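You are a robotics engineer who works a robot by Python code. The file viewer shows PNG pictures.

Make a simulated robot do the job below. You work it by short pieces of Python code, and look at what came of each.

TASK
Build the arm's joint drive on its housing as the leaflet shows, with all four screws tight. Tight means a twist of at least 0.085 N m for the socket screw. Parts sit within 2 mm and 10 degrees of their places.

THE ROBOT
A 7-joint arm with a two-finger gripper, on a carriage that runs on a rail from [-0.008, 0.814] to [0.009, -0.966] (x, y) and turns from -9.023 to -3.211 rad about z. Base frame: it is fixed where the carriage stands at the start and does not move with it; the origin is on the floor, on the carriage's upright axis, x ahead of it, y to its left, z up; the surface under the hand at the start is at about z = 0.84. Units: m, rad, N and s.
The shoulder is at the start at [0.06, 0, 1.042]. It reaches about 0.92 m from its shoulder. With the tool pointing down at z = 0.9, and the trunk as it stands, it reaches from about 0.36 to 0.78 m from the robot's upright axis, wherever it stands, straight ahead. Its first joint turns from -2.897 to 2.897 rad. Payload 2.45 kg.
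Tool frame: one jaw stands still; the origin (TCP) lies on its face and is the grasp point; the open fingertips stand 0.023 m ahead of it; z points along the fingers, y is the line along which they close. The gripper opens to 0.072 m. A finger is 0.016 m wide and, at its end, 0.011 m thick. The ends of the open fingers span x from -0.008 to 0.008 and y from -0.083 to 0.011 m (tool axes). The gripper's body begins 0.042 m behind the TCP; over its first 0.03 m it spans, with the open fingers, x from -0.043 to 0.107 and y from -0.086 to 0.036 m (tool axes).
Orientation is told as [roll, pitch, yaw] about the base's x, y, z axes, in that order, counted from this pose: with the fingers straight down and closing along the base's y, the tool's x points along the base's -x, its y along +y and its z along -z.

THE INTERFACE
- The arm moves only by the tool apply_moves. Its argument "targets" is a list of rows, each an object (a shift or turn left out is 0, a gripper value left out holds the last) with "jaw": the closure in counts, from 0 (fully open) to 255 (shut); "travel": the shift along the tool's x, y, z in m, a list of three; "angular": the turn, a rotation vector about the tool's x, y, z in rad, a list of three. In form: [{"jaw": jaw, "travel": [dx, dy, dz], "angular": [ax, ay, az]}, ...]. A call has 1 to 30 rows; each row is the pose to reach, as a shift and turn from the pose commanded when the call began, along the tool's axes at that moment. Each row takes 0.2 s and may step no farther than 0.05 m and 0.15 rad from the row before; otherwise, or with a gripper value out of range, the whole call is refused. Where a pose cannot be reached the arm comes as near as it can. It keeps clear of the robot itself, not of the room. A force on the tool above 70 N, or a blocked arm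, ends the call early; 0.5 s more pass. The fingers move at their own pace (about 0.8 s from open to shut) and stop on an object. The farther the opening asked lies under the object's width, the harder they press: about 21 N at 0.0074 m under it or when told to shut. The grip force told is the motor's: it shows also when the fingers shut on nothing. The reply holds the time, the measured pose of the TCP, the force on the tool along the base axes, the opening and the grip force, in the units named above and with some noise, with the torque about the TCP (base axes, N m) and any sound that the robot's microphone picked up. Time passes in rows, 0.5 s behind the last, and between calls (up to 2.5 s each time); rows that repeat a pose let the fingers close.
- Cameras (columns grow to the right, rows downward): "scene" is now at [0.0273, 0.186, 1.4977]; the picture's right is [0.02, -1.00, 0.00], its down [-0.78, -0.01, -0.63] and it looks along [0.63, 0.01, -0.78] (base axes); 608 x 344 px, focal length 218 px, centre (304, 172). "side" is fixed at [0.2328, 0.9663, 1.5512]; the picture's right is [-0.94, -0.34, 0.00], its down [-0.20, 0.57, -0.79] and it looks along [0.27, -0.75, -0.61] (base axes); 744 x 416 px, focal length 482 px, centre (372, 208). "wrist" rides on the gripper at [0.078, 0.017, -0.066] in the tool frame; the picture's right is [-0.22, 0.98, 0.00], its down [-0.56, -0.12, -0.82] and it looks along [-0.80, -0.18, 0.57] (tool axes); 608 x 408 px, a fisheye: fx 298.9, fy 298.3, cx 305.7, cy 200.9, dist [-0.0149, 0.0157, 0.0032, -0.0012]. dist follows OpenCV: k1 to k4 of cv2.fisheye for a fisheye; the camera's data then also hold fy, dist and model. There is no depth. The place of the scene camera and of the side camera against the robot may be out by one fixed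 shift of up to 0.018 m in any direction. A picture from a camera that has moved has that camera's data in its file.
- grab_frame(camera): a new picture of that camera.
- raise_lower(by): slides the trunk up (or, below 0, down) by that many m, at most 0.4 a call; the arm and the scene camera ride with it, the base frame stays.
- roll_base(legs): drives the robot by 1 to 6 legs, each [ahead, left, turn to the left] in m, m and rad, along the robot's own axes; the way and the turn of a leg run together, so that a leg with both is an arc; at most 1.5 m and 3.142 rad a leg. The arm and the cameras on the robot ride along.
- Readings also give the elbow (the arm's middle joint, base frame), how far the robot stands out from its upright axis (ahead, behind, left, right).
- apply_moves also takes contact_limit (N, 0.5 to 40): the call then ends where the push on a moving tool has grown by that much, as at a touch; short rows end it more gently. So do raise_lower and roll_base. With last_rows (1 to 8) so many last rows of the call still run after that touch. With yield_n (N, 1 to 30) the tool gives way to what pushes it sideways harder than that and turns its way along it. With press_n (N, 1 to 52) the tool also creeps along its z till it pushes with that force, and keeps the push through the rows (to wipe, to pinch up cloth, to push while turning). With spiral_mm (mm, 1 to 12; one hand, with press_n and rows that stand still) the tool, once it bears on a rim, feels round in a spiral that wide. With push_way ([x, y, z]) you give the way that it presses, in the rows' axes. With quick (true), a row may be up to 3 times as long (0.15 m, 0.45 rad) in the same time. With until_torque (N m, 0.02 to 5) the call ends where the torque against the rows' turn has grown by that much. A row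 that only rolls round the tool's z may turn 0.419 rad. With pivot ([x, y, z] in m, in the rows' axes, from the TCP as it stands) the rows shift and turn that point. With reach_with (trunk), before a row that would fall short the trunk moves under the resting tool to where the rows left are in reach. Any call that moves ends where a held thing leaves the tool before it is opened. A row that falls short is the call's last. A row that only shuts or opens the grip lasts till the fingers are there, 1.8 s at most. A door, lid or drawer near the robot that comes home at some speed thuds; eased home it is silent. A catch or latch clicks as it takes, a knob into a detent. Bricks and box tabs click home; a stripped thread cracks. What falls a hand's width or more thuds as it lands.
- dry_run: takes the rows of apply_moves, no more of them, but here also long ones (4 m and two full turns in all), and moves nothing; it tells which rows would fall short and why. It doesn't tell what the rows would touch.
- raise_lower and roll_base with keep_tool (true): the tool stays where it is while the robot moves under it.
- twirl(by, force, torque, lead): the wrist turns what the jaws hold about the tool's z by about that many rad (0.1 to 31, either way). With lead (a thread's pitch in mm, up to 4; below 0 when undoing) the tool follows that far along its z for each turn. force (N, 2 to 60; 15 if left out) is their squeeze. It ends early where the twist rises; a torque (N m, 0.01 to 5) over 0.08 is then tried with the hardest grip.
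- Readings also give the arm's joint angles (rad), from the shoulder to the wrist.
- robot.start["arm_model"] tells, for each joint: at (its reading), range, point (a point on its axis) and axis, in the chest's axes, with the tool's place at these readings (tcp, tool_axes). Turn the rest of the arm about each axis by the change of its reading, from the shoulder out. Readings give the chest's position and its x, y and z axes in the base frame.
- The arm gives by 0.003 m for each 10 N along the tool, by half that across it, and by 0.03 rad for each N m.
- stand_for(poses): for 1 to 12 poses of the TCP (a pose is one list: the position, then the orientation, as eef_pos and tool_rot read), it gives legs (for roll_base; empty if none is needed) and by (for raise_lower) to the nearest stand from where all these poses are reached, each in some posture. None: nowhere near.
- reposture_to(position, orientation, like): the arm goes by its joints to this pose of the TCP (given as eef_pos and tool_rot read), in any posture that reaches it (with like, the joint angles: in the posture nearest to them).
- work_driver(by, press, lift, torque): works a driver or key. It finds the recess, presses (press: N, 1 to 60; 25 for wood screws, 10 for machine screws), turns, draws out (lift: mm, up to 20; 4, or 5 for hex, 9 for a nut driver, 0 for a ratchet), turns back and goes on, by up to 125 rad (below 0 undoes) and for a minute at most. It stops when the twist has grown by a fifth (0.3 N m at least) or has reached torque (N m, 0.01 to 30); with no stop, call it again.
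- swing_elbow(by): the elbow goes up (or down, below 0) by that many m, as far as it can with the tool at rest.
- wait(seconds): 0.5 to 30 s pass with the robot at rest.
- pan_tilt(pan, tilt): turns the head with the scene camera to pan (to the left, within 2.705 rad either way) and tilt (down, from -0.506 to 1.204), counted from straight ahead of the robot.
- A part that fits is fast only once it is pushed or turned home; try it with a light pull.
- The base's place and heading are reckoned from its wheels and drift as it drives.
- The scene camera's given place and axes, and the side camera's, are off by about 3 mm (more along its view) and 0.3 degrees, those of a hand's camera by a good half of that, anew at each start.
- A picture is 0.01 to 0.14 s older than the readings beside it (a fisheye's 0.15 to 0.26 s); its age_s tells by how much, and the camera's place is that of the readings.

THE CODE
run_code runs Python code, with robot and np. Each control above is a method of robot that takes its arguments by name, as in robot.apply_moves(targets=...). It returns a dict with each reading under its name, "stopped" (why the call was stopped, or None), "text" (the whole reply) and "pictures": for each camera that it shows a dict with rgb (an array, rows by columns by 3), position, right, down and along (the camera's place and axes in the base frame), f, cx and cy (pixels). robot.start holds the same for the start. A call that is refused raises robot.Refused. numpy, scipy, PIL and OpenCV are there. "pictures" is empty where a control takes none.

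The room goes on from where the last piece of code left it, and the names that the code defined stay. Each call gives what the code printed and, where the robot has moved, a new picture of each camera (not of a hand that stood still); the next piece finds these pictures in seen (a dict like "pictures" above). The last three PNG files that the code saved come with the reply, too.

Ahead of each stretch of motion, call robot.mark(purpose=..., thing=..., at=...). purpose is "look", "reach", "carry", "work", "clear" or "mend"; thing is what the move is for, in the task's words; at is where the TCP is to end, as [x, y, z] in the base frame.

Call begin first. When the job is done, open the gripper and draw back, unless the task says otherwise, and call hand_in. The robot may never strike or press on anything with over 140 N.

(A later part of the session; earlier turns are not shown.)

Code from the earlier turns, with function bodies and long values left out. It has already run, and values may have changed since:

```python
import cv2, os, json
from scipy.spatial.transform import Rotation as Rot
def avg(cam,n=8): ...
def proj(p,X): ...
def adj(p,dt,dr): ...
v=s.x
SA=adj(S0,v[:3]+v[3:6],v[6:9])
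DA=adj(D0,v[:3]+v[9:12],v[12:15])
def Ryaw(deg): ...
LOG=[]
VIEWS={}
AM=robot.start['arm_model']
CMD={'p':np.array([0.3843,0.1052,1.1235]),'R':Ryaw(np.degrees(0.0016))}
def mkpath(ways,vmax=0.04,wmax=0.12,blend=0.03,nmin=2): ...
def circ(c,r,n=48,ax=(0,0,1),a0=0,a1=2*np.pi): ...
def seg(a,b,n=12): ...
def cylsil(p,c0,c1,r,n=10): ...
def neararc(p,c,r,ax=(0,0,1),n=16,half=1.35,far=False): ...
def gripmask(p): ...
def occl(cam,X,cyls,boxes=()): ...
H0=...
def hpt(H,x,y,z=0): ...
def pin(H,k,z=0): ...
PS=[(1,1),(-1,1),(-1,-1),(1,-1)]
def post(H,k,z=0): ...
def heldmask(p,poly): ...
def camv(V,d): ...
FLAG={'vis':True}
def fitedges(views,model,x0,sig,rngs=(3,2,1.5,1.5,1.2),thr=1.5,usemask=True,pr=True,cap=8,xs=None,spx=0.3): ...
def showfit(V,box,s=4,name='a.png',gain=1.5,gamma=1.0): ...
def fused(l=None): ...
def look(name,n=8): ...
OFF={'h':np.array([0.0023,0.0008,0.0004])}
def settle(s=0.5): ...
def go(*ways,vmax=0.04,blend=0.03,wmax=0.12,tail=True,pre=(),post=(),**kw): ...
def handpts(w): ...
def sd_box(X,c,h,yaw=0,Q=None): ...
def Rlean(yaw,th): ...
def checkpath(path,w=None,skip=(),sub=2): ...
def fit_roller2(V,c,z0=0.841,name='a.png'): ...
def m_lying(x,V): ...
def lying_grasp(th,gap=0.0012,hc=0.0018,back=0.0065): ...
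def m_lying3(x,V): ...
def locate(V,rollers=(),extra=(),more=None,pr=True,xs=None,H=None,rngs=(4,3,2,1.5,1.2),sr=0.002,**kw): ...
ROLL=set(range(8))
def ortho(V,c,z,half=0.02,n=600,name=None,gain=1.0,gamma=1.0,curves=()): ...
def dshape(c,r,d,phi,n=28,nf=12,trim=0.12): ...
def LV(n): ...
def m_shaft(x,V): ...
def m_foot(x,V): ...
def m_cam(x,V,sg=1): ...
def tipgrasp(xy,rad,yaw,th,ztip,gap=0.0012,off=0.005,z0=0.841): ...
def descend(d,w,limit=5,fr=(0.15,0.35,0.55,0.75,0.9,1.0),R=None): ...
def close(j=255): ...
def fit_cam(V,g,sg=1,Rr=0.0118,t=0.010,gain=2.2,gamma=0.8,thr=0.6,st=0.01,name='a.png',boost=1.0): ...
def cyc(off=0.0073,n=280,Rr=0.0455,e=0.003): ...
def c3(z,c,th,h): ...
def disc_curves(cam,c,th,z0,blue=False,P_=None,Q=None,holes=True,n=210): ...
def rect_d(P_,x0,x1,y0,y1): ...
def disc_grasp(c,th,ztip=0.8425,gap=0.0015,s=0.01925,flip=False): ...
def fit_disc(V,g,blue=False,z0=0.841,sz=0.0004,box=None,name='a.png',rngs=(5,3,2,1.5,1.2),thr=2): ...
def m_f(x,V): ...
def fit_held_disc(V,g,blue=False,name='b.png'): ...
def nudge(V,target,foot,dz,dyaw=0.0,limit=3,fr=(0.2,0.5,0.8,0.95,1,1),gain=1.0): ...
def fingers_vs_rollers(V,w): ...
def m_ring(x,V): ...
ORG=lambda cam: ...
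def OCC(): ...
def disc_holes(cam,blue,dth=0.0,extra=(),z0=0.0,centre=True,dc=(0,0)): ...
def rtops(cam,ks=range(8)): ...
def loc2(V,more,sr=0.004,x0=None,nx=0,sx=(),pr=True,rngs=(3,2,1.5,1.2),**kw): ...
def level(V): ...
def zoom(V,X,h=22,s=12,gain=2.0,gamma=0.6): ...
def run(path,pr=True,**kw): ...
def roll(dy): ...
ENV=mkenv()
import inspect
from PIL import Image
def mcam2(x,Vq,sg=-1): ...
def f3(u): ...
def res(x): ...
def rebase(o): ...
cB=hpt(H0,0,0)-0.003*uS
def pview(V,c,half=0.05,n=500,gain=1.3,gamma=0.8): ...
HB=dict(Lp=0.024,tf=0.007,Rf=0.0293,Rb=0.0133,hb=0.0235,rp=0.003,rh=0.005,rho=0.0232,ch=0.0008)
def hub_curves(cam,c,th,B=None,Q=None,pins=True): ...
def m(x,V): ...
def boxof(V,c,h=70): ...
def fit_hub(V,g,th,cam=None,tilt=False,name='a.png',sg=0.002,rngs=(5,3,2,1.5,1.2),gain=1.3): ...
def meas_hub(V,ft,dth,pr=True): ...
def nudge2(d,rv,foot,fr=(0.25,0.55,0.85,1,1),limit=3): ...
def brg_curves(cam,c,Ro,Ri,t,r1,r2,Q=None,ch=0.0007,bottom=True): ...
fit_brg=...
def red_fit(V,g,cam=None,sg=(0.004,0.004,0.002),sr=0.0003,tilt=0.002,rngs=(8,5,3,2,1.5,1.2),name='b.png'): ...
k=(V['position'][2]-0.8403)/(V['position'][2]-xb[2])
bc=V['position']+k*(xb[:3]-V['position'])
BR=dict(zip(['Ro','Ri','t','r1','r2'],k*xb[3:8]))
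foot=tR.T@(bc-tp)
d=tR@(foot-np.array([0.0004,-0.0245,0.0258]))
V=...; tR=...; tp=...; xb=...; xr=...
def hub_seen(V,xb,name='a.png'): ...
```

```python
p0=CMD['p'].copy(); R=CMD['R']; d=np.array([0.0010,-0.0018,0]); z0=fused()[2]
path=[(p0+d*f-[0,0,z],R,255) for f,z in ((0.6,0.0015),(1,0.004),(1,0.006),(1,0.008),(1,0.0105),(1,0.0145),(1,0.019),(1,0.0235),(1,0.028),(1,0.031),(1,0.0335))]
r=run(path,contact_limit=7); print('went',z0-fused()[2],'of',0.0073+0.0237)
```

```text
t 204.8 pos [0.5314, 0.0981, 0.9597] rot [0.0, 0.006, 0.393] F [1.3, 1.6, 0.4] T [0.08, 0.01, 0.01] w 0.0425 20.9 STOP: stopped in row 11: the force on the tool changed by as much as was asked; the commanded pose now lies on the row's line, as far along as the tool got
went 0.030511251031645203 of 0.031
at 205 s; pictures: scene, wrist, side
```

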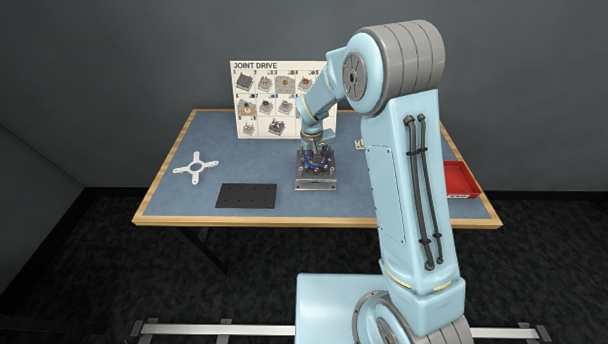

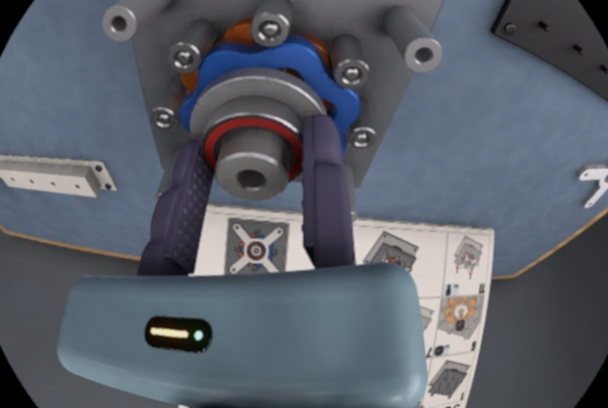

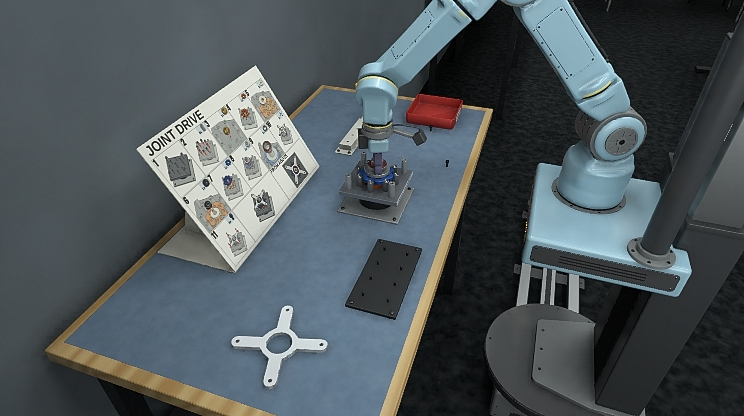

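```python
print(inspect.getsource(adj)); print(v)
S,_=avg('side',32)
print(type(SA), SA.keys() if isinstance(SA,dict) else '')
Sc=dict(SA); Sc['f32']=S['f32']; Sc['rgb']=S['rgb']
im1=ortho(Sc,(0.559,0.536),0.847,half=0.1,n=700)
out=[]
for n,W_ in VIEWS.items():
    if W_.get('model')!='fisheye': continue
    c=np.array([0.559,0.536,0.845]); uv=proj(W_,c[None])[0]; d=c-W_['position']; el=np.degrees(np.arctan2(-d[2],np.hypot(*d[:2])))
    if 40<uv[0]<570 and 30<uv[1]<260 and not (150<uv[0]<380 and uv[1]>100): out.append((round(float(np.linalg.norm(d)),3),n,round(el),uv.round()))
out=sorted(out,key=lambda t:t[0]); print(out[:12])
im2=ortho(VIEWS[out[0][1]],(0.559,0.536),0.847,half=0.1,n=700)
Image.fromarray(np.hstack([im1,im2])).save('a.png')
```

```text
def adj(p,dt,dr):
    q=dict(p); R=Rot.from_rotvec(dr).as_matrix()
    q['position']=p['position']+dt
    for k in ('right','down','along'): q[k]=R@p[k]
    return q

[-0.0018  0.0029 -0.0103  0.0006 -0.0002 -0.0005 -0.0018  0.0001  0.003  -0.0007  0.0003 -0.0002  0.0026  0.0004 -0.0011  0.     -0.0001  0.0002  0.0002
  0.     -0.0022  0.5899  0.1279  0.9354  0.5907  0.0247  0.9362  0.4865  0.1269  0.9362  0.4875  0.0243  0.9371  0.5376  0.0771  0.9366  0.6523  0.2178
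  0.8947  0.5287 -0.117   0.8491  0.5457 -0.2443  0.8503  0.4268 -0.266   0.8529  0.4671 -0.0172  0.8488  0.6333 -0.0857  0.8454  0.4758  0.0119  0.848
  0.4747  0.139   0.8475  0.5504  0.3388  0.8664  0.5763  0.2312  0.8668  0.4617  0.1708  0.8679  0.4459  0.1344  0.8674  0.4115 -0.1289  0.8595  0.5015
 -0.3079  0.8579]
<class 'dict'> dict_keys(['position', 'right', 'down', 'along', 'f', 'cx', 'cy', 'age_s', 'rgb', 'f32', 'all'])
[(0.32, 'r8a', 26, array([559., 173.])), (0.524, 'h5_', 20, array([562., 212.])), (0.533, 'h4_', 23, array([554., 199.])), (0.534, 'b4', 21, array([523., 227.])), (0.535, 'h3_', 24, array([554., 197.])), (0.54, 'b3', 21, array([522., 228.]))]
at 205 s; pictures: a.png
```

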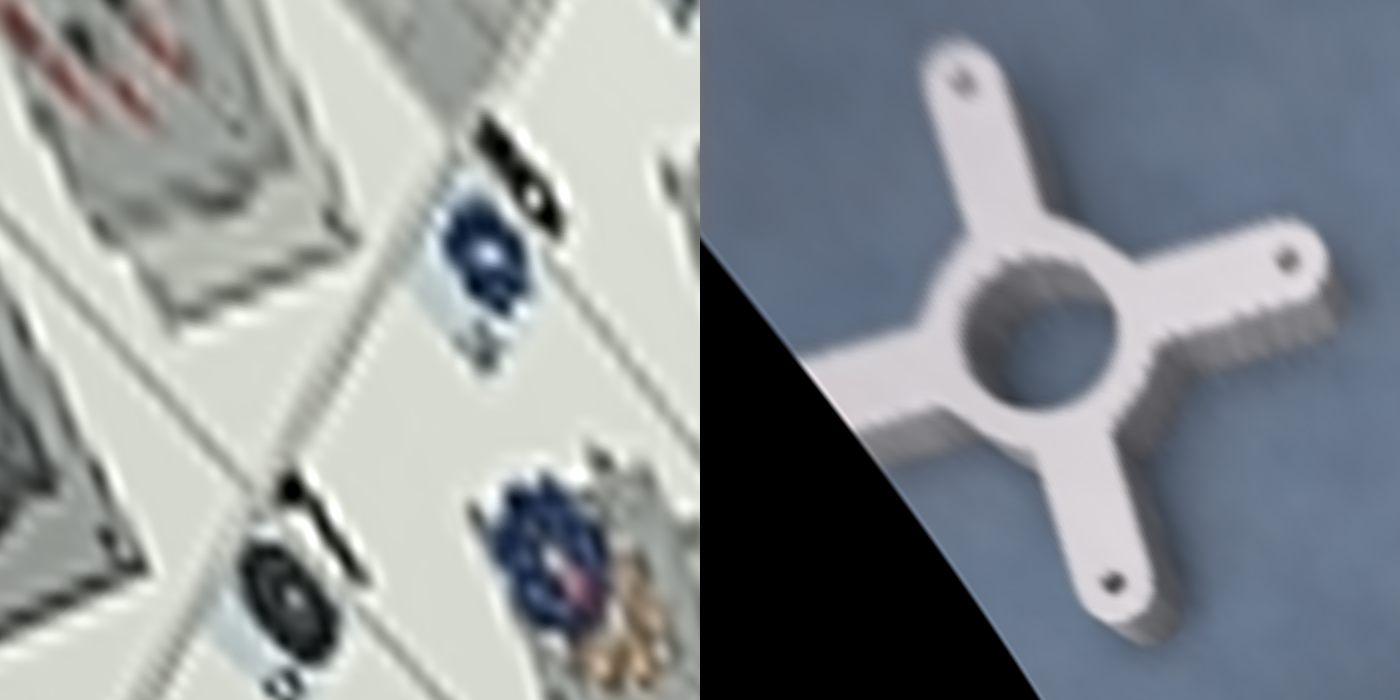

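```python
CV=dict(Ro=0.0337,Ri=0.0223,t=0.008,w=0.012,L=0.0729,rh=0.0028)
def cover_outline(B):
    Ro,w,L=B['Ro'],B['w'],B['L']; a=np.arcsin(w/Ro); x0=Ro*np.cos(a); out=[]
    for k in range(4):
        e=np.exp(1j*k*np.pi/2); s=np.linspace(x0+0.002,L,12); t=np.linspace(-np.pi/2,np.pi/2,14); u=np.linspace(a+0.07,np.pi/2-a-0.07,10)
        out+=[((s-1j*w)*e,-1j*e*np.ones(12)),((L+w*np.exp(1j*t))*e,np.exp(1j*t)*e),((s[::-1]+1j*w)*e,1j*e*np.ones(12)),(Ro*np.exp(1j*u)*e,np.exp(1j*u)*e)]
    return out
def in_cover(z,B,m=0):
    r=np.abs(z); a=np.maximum(np.abs(z.real),np.abs(z.imag)); b=np.minimum(np.abs(z.real),np.abs(z.imag))
    return (r>B['Ri']-m)&((r<B['Ro']+m)|(np.hypot(np.maximum(a-B['L'],0),b)<B['w']+m))
def cover_curves(cam,c,th,B=None,Q=None,ch=0.0006):
    B=B or CV; Q=(np.eye(3) if Q is None else Q)@Rot.from_euler('z',th).as_matrix(); c=np.array(c,float); o=Q.T@(cam['position']-c); oc=o[0]+1j*o[1]; t=B['t']; out=[]
    P=lambda z,h: c+np.c_[z.real,z.imag,np.full(len(z),h)]@Q.T
    a=np.exp(1j*np.linspace(0,2*np.pi,60)); items=cover_outline(B)+[(B['Ri']*a,-a)]
    for z,n in items:
        d=(oc-z)/np.abs(oc-z); f=(n*np.conj(d)).real
        out.append((P(z-0.3*ch*n,t-0.5*ch),'abs',f<-0.1))
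        vis=f>0.25
        if FLAG['vis']:
            for u in (0.35,0.7,1.0): vis=vis&~in_cover(z+(oc-z)*(t*u/o[2])+0.0003*n,B,0)
        out.append((P(z-0.3*ch*n,0.5*ch),'abs',vis))
    for k in range(4): out.append((P(B['L']*np.exp(1j*k*np.pi/2)+B['rh']*np.exp(1j*np.linspace(0,2*np.pi,12)),t-0.0003),'abs',None))
    return out
Sd=dict(DA); Sd['f32']=S['f32']; Sd['rgb']=S['rgb']; Sd.pop('sm',None); Sd['id']=0
W_=dict(VIEWS['r8a']); W_['gm']=cv2.dilate((W_['f32'].max(2)<10).astype(np.uint8),np.ones((7,7),np.uint8)); W_['id']=1
ks=['Ro','Ri','t','w','rh']
def m(x,V):
    B=dict(CV); B.update(zip(ks,x[1:6])); return cover_curves(V,x[6+3*V['id']:9+3*V['id']],x[0],B)
x=fitedges([Sd,W_],m,[np.radians(16.5)]+[CV[k] for k in ks]+[0.559,0.536,0.841,0.562,0.539,0.841],[0.03,0.001,0.001,0.002,0.001,0.001,0.004,0.004,0.002,0.004,0.004,0.002],rngs=(5,3,2,1.5,1.2),thr=1.5,cap=10)
showfit(Sd,(215,290,345,400),s=8,name='a.png',gain=1.0); showfit(W_,(490,110,608,240),s=7,name='b.png',gain=1.0); print(np.degrees(x[0]))
```

```text
fit [292.17  32.09  22.18   1.34  10.93   3.08 557.72 534.17 847.75 560.05 535.69 848.56] 
 sd [0.6  0.09 0.08 0.1  0.06 0.07 0.37 0.49 0.77 0.25 0.24 0.18] n 532 med px 0.13
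16.74035002965204
at 205 s; pictures: a.png, b.png
```

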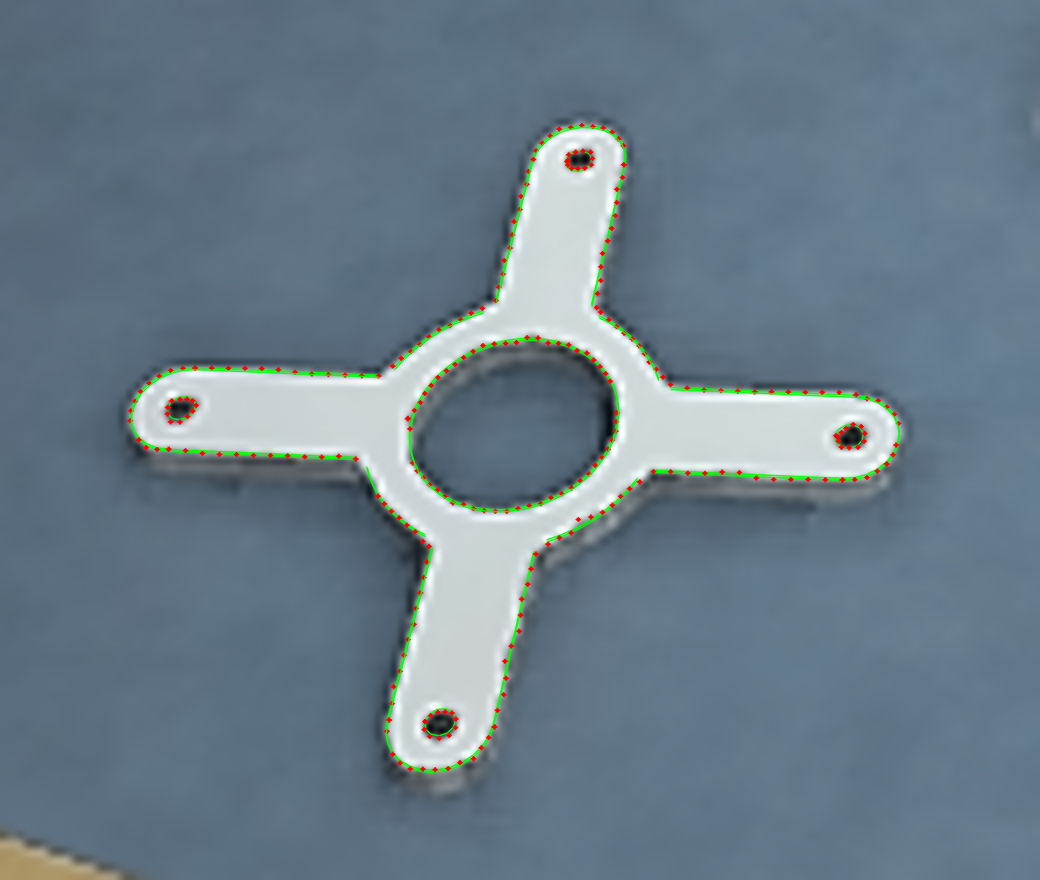

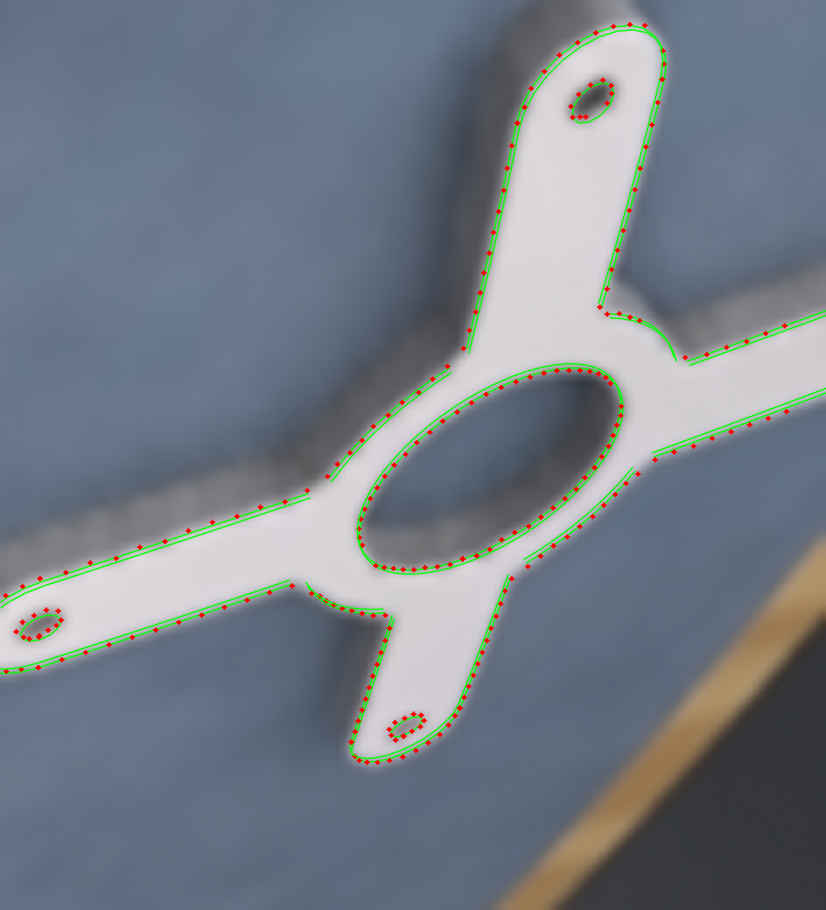

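```python
CV.update(Ro=0.0322,Ri=0.0222,w=0.011,t=0.008,rh=0.003)
c4=np.array([0.591,0.095,0.855]); out=[]
for n,W_ in VIEWS.items():
    if W_.get('model')!='fisheye': continue
    cam=W_.get('loc',W_); uv=proj(cam,c4[None])[0]
    vis=occl(cam,c4[None],[(0.5387,0.079,0.845,0.89,0.042)],[(hpt(H0,0,0,-0.0055),[0.0693,0.0693,0.0055],0.009)])[0]
    if vis and 5<uv[0]<603 and 5<uv[1]<403 and not gripmask(dict(rgb=W_['rgb']))[int(uv[1]),int(uv[0])]: out.append((round(float(np.linalg.norm(c4-cam['position'])),3),n))
out.sort(); print(out)
ims=[pview(VIEWS[n],c4,0.045,440,gain=1.8,gamma=0.7) for _,n in out[:6]]
while len(ims)<6: ims.append(ims[0]*0)
Image.fromarray(np.vstack([np.hstack(ims[:3]),np.hstack(ims[3:])])).save('a.png')
am=robot.start['arm_model']; print(am)
```

```text
[(0.209, 'r3b'), (0.309, 'r2b'), (0.322, 'r2a'), (0.364, 'r8a')]
{'at': [0.23632, 0.01658, -0.03979, 2.12407, -0.32079, 1.17478, -0.59795], 'range': [[-2.86234, 2.86234], [-1.46608, 2.05949], [-2.56563, 2.56563], [0.03491, 2.56563], [-2.86234, 2.86234], [-2.86234, 2.86234], [-3.00197, 3.00197]], 'point': [[0.06, 0.0, -0.1684], [0.06, 0.0, 0.0], [0.062, -0.0005, 0.1217], [0.1034, -0.012, 0.4052], [0.2072, -0.0414, 0.3815], [0.3858, -0.0921, 0.2626], [0.3858, -0.0921, 0.1926]], 'axis': [[0.0, 0.0, -1.0], [0.2341, 0.9722, 0.0], [0.0161, -0.0039, 0.9999], [0.2725, 0.9621, -0.0007], [0.8101, -0.2298, -0.5394], [0.4874, 0.7157, -0.5002], [0.0, 0.0, -1.0]], 'slides': [False, False, False, False, False, False, False], 'tcp': [0.3858, -0.0921, 0.081], 'tool_axes': [[-1.0, 0.0, 0.0], [0.0, 1.0, 0.0], [0.0, 0.0, -1.0]]}
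at 205 s; pictures: a.png
```

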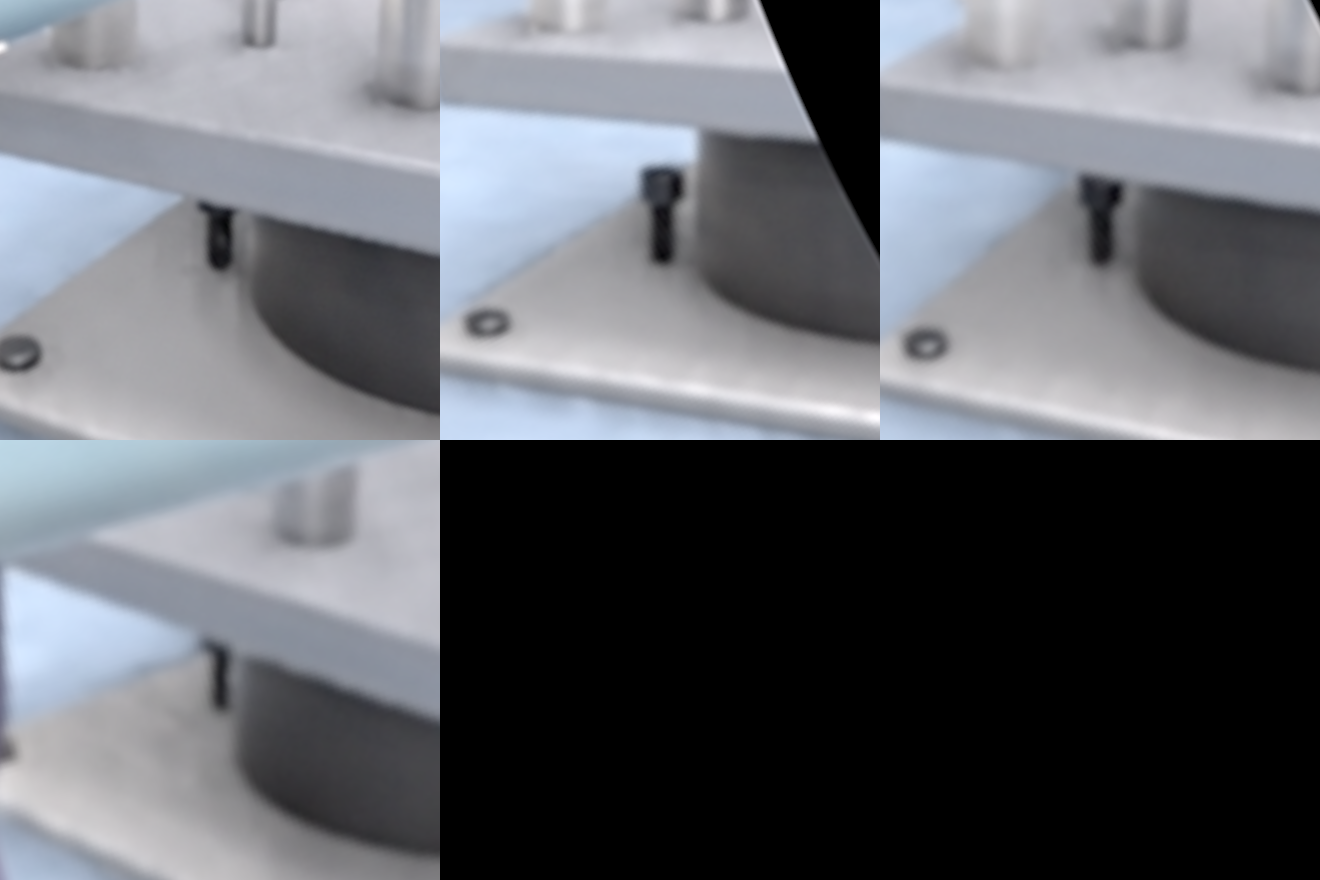

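```python
def sd_cover(X,c,th,B=CV):
    z=((X[:,0]-c[0])+1j*(X[:,1]-c[1]))*np.exp(-1j*th); r=np.abs(z); a=np.maximum(np.abs(z.real),np.abs(z.imag)); b=np.minimum(np.abs(z.real),np.abs(z.imag))
    d2=np.minimum(r-B['Ro'],np.hypot(np.maximum(a-B['L'],0),b)-B['w']); dz=np.abs(X[:,2]-c[2]-B['t']/2)-B['t']/2
    return np.hypot(np.maximum(d2,0),np.maximum(dz,0))+np.minimum(np.maximum(d2,dz),0)
ENV.pop('bearing',None)
ENV['plate']=lambda X: sd_box(X-OFF['h'],hpt(H0,0,0,-0.006),np.array([0.0693,0.0693,0.006]),H0['yaw'])
E4={k:ENV[k] for k in ('table','plate','foot','motorcan','post0','post3','pin0','pin1','leaflet','hubs')}
E4['cover']=lambda X: sd_cover(X,hpt(H0,0,0,0.036),H0['yaw']+np.pi/4)
def clr(p,R,w,E,HP=None):
    out=[]
    for hn,P_ in (HP or handpts(w)).items():
        X=p+P_@R.T
        for en,f in E.items(): out.append((round(float(f(X).min())*1000,1),hn,en))
    out.sort(); return out
HP=handpts(0.016); HP={k:v_[::2] for k,v_ in HP.items()}
head=np.array([0.591,0.095,0.861])
for az in (0,15,25,35,45,55,65):
    row=[]
    for th in (45,50,55,60,65,70):
        R=Rlean(az,-th); p=head-R@np.array([0.001,-0.007,0.018]); o=clr(p,R,0.016,E4,HP); lf=[q for q in o if q[2]=='leaflet'][0]
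        row.append('%d: %.1f %s/%s L%.0f'%(th,o[0][0],o[0][1],o[0][2],lf[0]))
    print(az,' | '.join(row))
```

```text
0 45: -0.3 mov/plate L13 | 50: -1.9 wrist/leaflet L-2 | 55: -2.0 wrist/leaflet L-2 | 60: -1.8 wrist/leaflet L-2 | 65: -1.8 wrist/leaflet L-2 | 70: -1.9 wrist/leaflet L-2
15 45: -3.4 fix/plate L20 | 50: -0.8 fix/plate L1 | 55: -2.0 wrist/leaflet L-2 | 60: -2.0 wrist/leaflet L-2 | 65: -1.9 wrist/leaflet L-2 | 70: -2.0 wrist/leaflet L-2
25 45: -4.9 fix/plate L29 | 50: -3.2 fix/plate L10 | 55: -2.0 wrist/leaflet L-2 | 60: -1.9 wrist/leaflet L-2 | 65: -2.0 wrist/leaflet L-2 | 70: -1.7 wrist/leaflet L-2
35 45: -5.8 fix/plate L42 | 50: -5.4 fix/plate L25 | 55: -4.0 fix/plate L9 | 60: -2.0 wrist/leaflet L-2 | 65: -1.9 wrist/leaflet L-2 | 70: -1.9 wrist/leaflet L-2
45 45: -5.9 fix/plate L51 | 50: -5.9 fix/plate L43 | 55: -5.6 fix/plate L28 | 60: -4.0 fix/plate L12 | 65: -1.9 wrist/leaflet L-2 | 70: -1.3 wrist/leaflet L-1
55 45: -6.0 fix/plate L53 | 50: -5.9 fix/plate L47 | 55: -5.7 fix/plate L42 | 60: -5.9 fix/plate L36 | 65: -3.9 fix/plate L23 | 70: -2.3 fix/motorcan L10
65 45: -6.7 body/post0 L55 | 50: -6.3 body/post0 L52 | 55: -5.7 fix/plate L48 | 60: -5.9 fix/plate L43 | 65: -4.7 fix/motorcan L38 | 70: -4.6 fix/motorcan L33
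at 205 s; pictures: none, as the robot has not moved
```

```python
def joints(q,model=AM):
    P=[np.array(p,float) for p in model['point']]+[np.array(model['tcp'],float)]; A=[np.array(a,float)/np.linalg.norm(a) for a in model['axis']]; R=np.array(model['tool_axes'],float).T
    for i in range(6,-1,-1):
        Q=Rot.from_rotvec(A[i]*(q[i]-model['at'][i])).as_matrix(); o=P[i].copy()
        for j in range(i+1,8): P[j]=o+Q@(P[j]-o)
        for j in range(i+1,7): A[j]=Q@A[j]
        R=Q@R
    return np.array(P),np.array(A),R
l=LOG[-1]; P,A,Rj=joints(l['joint angles']); Cx=np.array(l['chest axes']).T; P=np.array(l['chest position'])+P@Cx.T; A=A@Cx.T; print(P,A)
tp=P[7]; tR=CMD['R']
cs=[tp+circ([0,0,z],r_,40)@tR.T for z,r_ in ((-0.08,0.038),(-0.11,0.038),(-0.13,0.052),(-0.18,0.052),(-0.23,0.052))]+[seg(P[5]-0.08*A[5],P[5]+0.08*A[5],10),seg(P[4],P[5],10),seg(P[5],P[7],10)]
def ov(cam,img,cs,box,s):
    x0,y0,x1,y1=box; im=cv2.resize(img.astype(np.float32)[y0:y1,x0:x1],None,fx=s,fy=s,interpolation=cv2.INTER_CUBIC); im=np.clip(im,0,255).astype(np.uint8)
    for c in cs: cv2.polylines(im,[np.round(((proj(cam,c)-[x0,y0]+0.5)*s-0.5)*16).astype(np.int32)],False,(255,0,0),1,cv2.LINE_AA,4)
    return im
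Image.fromarray(ov(Sd,S['f32'],cs,(320,20,470,220),6)).save('a.png')
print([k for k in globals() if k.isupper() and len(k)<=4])
```

```text
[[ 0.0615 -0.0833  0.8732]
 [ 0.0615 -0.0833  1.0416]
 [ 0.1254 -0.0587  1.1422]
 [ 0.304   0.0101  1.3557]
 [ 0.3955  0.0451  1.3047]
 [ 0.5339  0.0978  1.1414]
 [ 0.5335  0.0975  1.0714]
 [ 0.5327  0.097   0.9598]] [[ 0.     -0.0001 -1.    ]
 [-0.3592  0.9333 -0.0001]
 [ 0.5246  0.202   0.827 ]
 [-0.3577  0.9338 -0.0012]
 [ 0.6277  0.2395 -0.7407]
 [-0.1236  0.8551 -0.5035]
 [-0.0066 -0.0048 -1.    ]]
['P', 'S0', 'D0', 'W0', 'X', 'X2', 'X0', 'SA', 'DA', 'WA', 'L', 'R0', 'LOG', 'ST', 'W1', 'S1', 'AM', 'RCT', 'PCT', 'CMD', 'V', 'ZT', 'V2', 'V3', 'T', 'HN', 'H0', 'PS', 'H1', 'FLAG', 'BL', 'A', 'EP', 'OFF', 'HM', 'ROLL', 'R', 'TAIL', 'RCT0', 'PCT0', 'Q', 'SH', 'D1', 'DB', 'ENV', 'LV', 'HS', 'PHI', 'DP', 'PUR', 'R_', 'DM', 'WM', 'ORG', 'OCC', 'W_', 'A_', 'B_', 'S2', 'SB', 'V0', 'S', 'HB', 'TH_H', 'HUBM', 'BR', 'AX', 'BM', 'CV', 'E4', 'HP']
at 205 s; pictures: a.png
```

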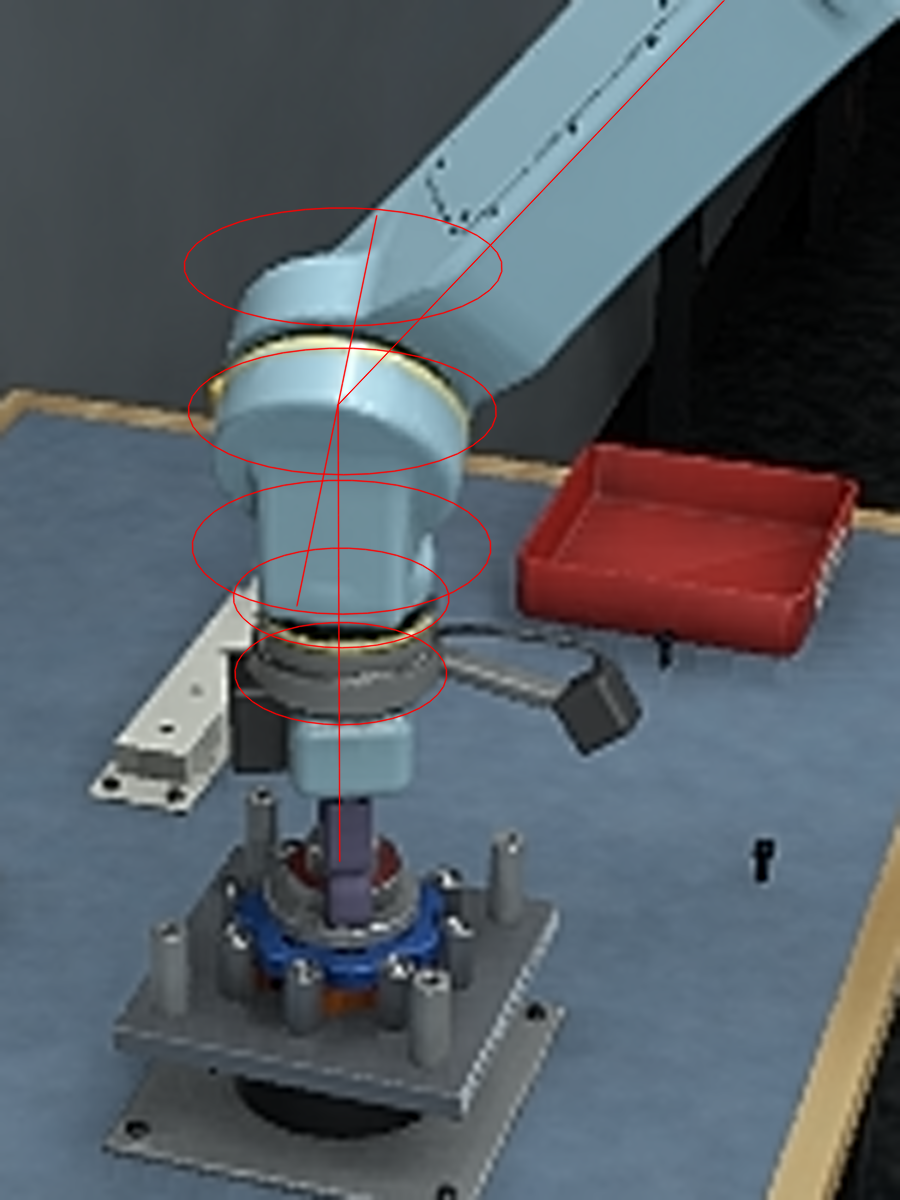

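```python
Vs=[]
for n in ('r3b','r2b','r2a','r8a'):
    W_=dict(VIEWS[n]); W_['gm']=(gripmask(dict(rgb=W_['rgb']))|cv2.dilate((W_['f32'].max(2)<5).astype(np.uint8),np.ones((5,5),np.uint8))*0).astype(np.uint8); W_['id']=len(Vs); Vs.append(W_)
def low_curves(cam,th,rc,zb,bh,s4,Ls=0.0185,posts=True):
    h=H0['half']; zp=H0['zp']; o=cam['position']; cs=[]; Pp=lambda a,b,z: np.r_[hpt(H0,a,b)[:2],z]
    plate=[(hpt(H0,0,0,-th/2),[h,h,th/2+0.0008],H0['yaw'])]; can=[(H0['cx'],H0['cy'],zb,zp-th,rc+0.0006)]
    loc=Rot.from_euler('z',-H0['yaw']).apply(o-hpt(H0,0,0))
    for k in range(4):
        a,b=np.array(PS[k],float),np.array(PS[(k+1)%4],float); n=(a+b)/2
        if loc[:2]@n>h+0.02:
            cs.append((seg(Pp(*(a*(h-0.0005)),zp-th+0.0005),Pp(*(b*(h-0.0005)),zp-th+0.0005),40)[2:-2],'abs',None))
            cs.append((seg(Pp(*(a*bh),0.8412),Pp(*(b*bh),0.8412),40)[2:-2],'abs',None))
        else:
            q=seg(Pp(*(a*bh),zb-0.0003),Pp(*(b*bh),zb-0.0003),50)[2:-2]; cs.append((q,'abs',occl(cam,q,can+[(*s4,zb,zb+0.02,0.005)],plate)))
    for q in cylsil(cam,[H0['cx'],H0['cy'],zb+0.002],[H0['cx'],H0['cy'],zp-th],rc,14)+[neararc(cam,[H0['cx'],H0['cy'],zb],rc,n=30)]: cs.append((q,'abs',occl(cam,q,[],plate)))
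    b=np.r_[s4,zb]
    for q in cylsil(cam,b+[0,0,0.001],b+[0,0,Ls-0.006],0.0023,8)+cylsil(cam,b+[0,0,Ls-0.0045],b+[0,0,Ls-0.0005],0.00425,4)+[neararc(cam,b,0.002,n=4,half=0.7),neararc(cam,b+[0,0,Ls],0.004,n=5,half=0.8,far=True)]: cs.append((q,'abs',occl(cam,q,[],plate)))
    for k in range(4 if posts else 0):
        for q in cylsil(cam,post(H0,k,0.004),post(H0,k,0.034),0.007,8)+[neararc(cam,post(H0,k,0.0357),0.0069,far=True,half=1.2,n=8)]: cs.append((q,'abs',None))
    return cs
def m(x,V):
    cam=camv(V,np.r_[x[7+3*V['id']:10+3*V['id']],0,0,0]); return cam,low_curves(cam,x[0],x[1],x[2],x[3],x[4:6],x[6])
x=fitedges(Vs,m,[0.011,0.042,0.845,0.0725,0.591,0.095,0.0185]+[0]*12,[0.002,0.002,0.001,0.002,0.003,0.005,0.001]+[0.002]*12,rngs=(4,3,2,1.5,1.2),thr=1.2,cap=8)
ims=[]
for W_ in Vs:
    showfit(W_,boxof(W_,[0.56,0.1,0.875],90),s=4,name='t.png',gain=1.3); ims.append(np.array(Image.open('t.png')))
Image.fromarray(np.vstack([np.hstack(ims[:2]),np.hstack(ims[2:])])).save('a.png')
im=cv2.resize(S['f32'].astype(np.float32)[180:225,335:420],None,fx=14,fy=14,interpolation=cv2.INTER_CUBIC); Image.fromarray(np.clip(im*1.3,0,255).astype(np.uint8)).save('b.png')
```

```text
fit [ 14.79  45.26 844.77  73.1  586.54  96.01  19.23  -3.91   0.57   0.19  -4.42   2.04  -1.19  -4.44   1.87  -0.36  -2.44   1.65   0.36] 
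 sd [0.07 0.11 0.13 0.12 0.12 0.22 0.15 0.1  0.17 0.09 0.13 0.26 0.09 0.16 0.32 0.16 0.2  0.31 0.18] n 594 med px 0.17
at 205 s; pictures: t.png, a.png, b.png
```

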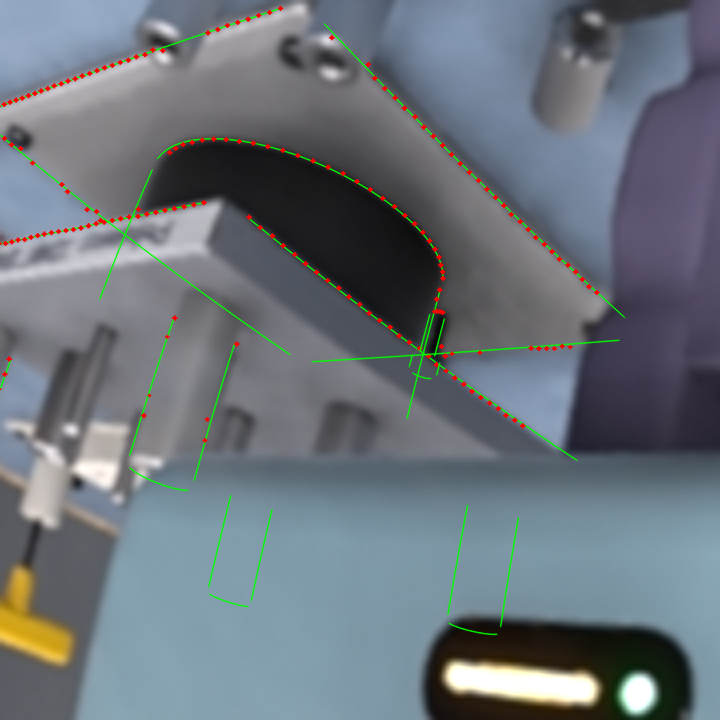

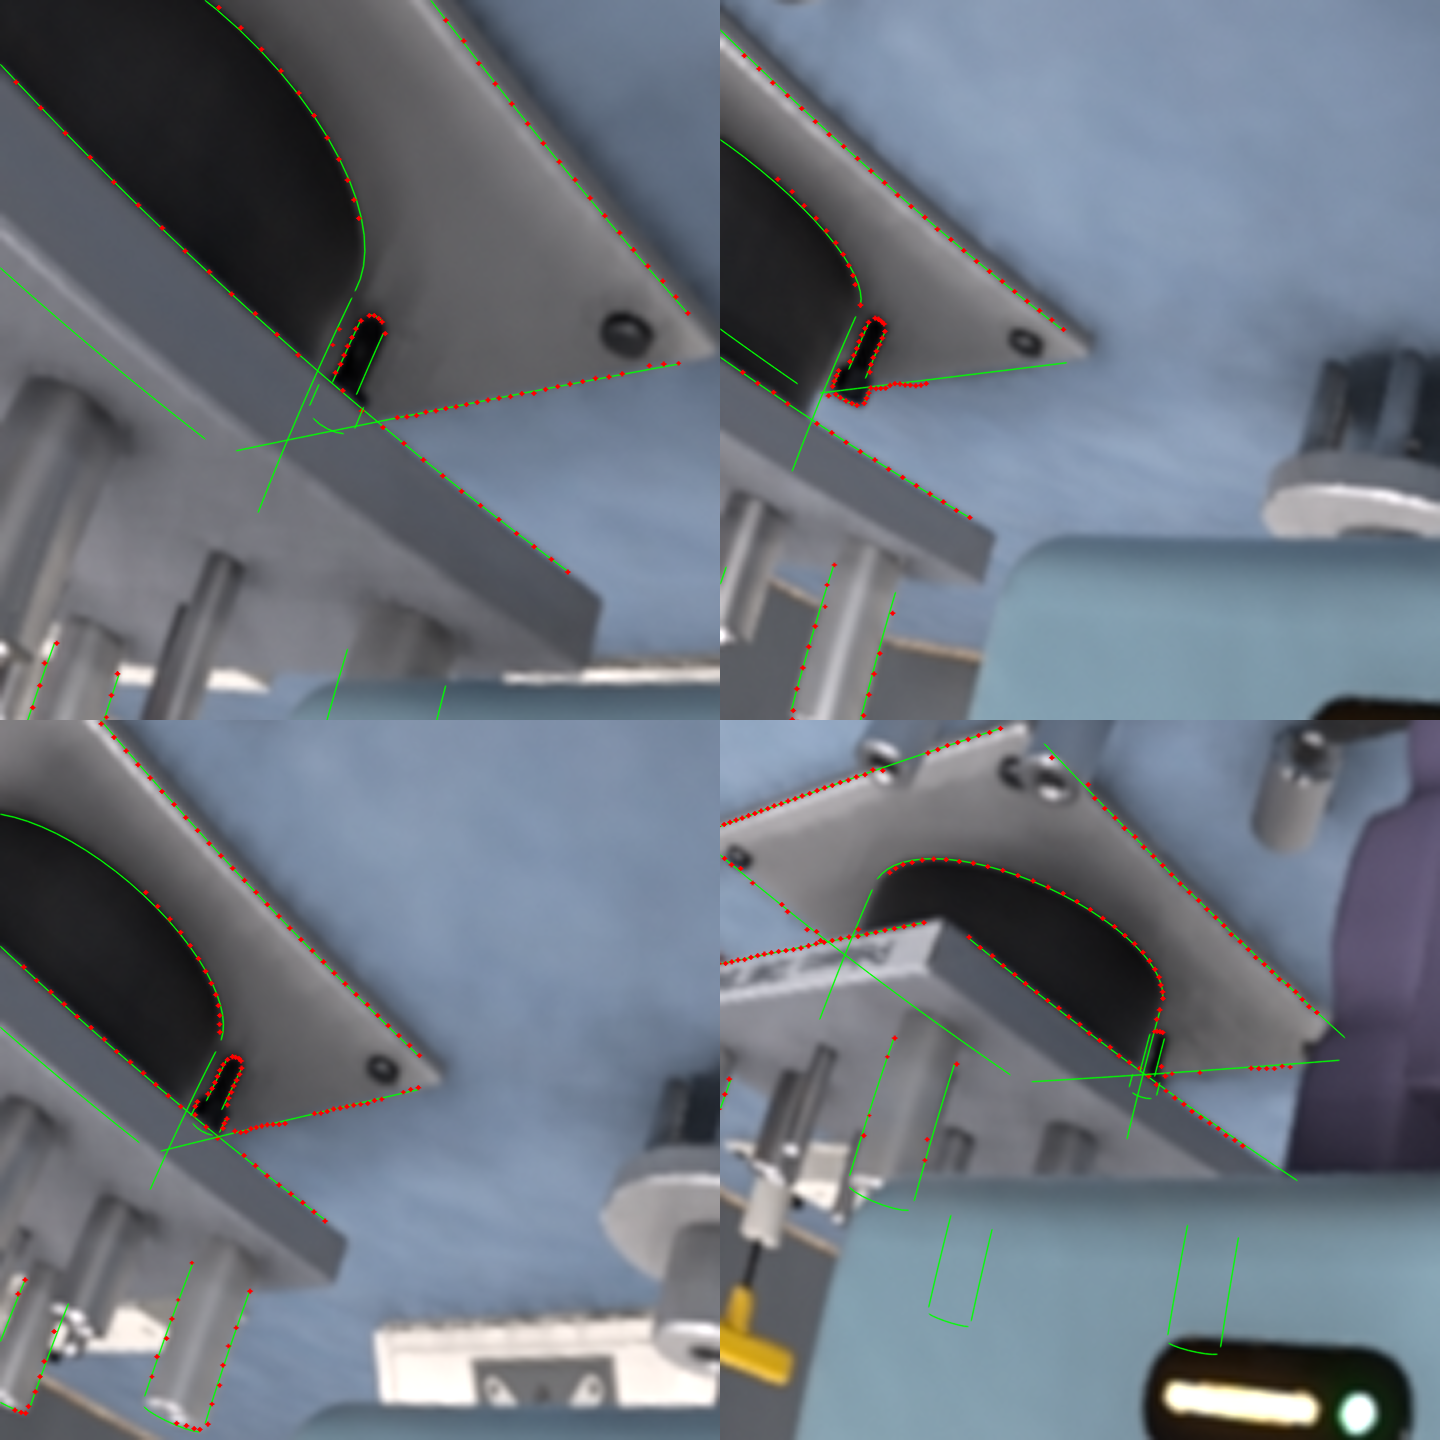

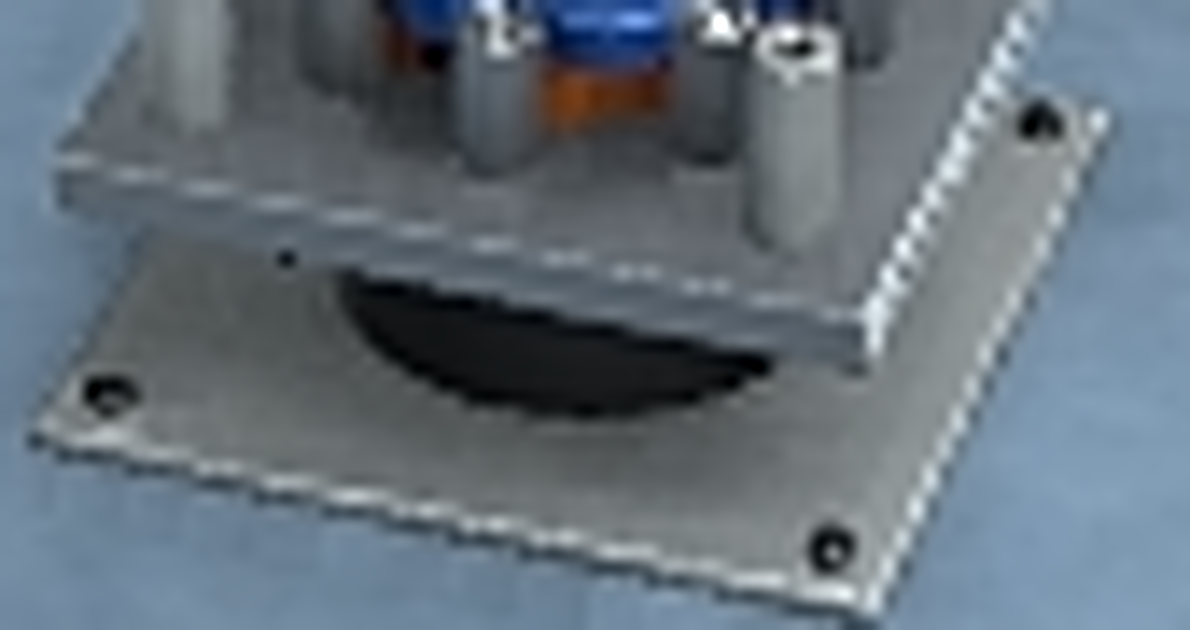

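```python
def low_curves(cam,th,rc,zb,bh,s4,Ls=0.0185,h=None,pins=True,bolt=0.0635):
    h=h or H0['half']; zp=H0['zp']; o=cam['position']; cs=[]; Pp=lambda a,b,z: np.r_[hpt(H0,a,b)[:2],z]
    plate=[(hpt(H0,0,0,-th/2),[h,h,th/2+0.0008],H0['yaw'])]; can=[(H0['cx'],H0['cy'],zb,zp-th,rc+0.0006)]
    loc=Rot.from_euler('z',-H0['yaw']).apply(o-hpt(H0,0,0)); ps=[(*post(H0,k)[:2],zp,zp+0.037,0.008) for k in range(4)]
    for k in range(4):
        a,b=np.array(PS[k],float),np.array(PS[(k+1)%4],float); n=(a+b)/2
        if loc[:2]@n>h+0.02:
            cs.append((seg(Pp(*(a*(h-0.0003)),zp-th+0.0003),Pp(*(b*(h-0.0003)),zp-th+0.0003),40)[1:-1],'abs',None))
            cs.append((seg(Pp(*(a*bh),0.8412),Pp(*(b*bh),0.8412),40)[1:-1],'abs',None))
        else:
            q=seg(Pp(*(a*(bh-0.0003)),zb-0.0003),Pp(*(b*(bh-0.0003)),zb-0.0003),50)[1:-1]; cs.append((q,'abs',occl(cam,q,can+[(*s4,zb,zb+0.02,0.005)],plate)))
            q=seg(Pp(*(a*(h-0.0003)),zp-0.0003),Pp(*(b*(h-0.0003)),zp-0.0003),50)[1:-1]; cs.append((q,'abs',occl(cam,q,ps+[(*pin(H0,j)[:2],zp,zp+0.027,0.008) for j in range(8)])))
    cn=[Pp(*(np.array(s)*(h-0.0003)),zp) for s in PS]; an=[np.angle(((c-o)[0]+1j*(c-o)[1])/((hpt(H0,0,0)-o)[0]+1j*(hpt(H0,0,0)-o)[1])) for c in cn]
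    for k in (np.argmin(an),np.argmax(an)): cs.append((seg(cn[k]-[0,0,0.002],cn[k]-[0,0,th-0.002],8),'abs',None))
    for q in cylsil(cam,[H0['cx'],H0['cy'],zb+0.002],[H0['cx'],H0['cy'],zp-th],rc,14)+[neararc(cam,[H0['cx'],H0['cy'],zb],rc,n=30)]: cs.append((q,'abs',occl(cam,q,[],plate)))
    b=np.r_[s4,zb]
    for q in cylsil(cam,b+[0,0,0.001],b+[0,0,Ls-0.006],0.0023,8)+cylsil(cam,b+[0,0,Ls-0.0045],b+[0,0,Ls-0.0005],0.00425,4)+[neararc(cam,b,0.002,n=4,half=0.7),neararc(cam,b+[0,0,Ls],0.004,n=5,half=0.8,far=True)]: cs.append((q,'abs',occl(cam,q,[],plate)))
    for k in range(4):
        for q in cylsil(cam,post(H0,k,0.004),post(H0,k,0.034),0.007,8)+[neararc(cam,post(H0,k,0.0357),0.0069,far=True,half=1.2,n=8)]: cs.append((q,'abs',occl(cam,q,[w for j,w in enumerate(ps) if j!=k])))
    return cs
def pshow(V,cam,cs,c,half=0.09,n=700,gain=1.5,gamma=0.7):
    W_=dict(cam); W_['f32']=V['f32']; im=pview(W_,c,half,n,gain,gamma).copy()
    a=np.array(c)-cam['position']; D=np.linalg.norm(a); a/=D; r=np.cross(a,[0,0,1]); r/=np.linalg.norm(r); u=np.cross(r,a)
    for q in cs:
        q,vis=(q[0],q[2]) if isinstance(q,tuple) else (q,None)
        d=q-cam['position']; xy=np.c_[d@r,-(d@u)]/(d@a)[:,None]*D; xy=(xy+half)/(2*half)*(n-1)
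        for i,pt in enumerate(xy):
            if vis is None or vis[i]: cv2.circle(im,(int(pt[0]*16),int(pt[1]*16)),20,(0,255,0),-1,cv2.LINE_AA,4)
    return im
ims=[]
for W_ in Vs:
    cam=camv(W_,np.r_[0,0.003,0,0,0,0]); ims.append(pshow(W_,cam,low_curves(cam,0.012,0.042,0.845,0.0725,np.array([0.591,0.098])),[0.55,0.1,0.88],0.085))
Image.fromarray(np.vstack([np.hstack(ims[:2]),np.hstack(ims[2:])])).save('a.png')
```

```text
at 205 s; pictures: a.png
```

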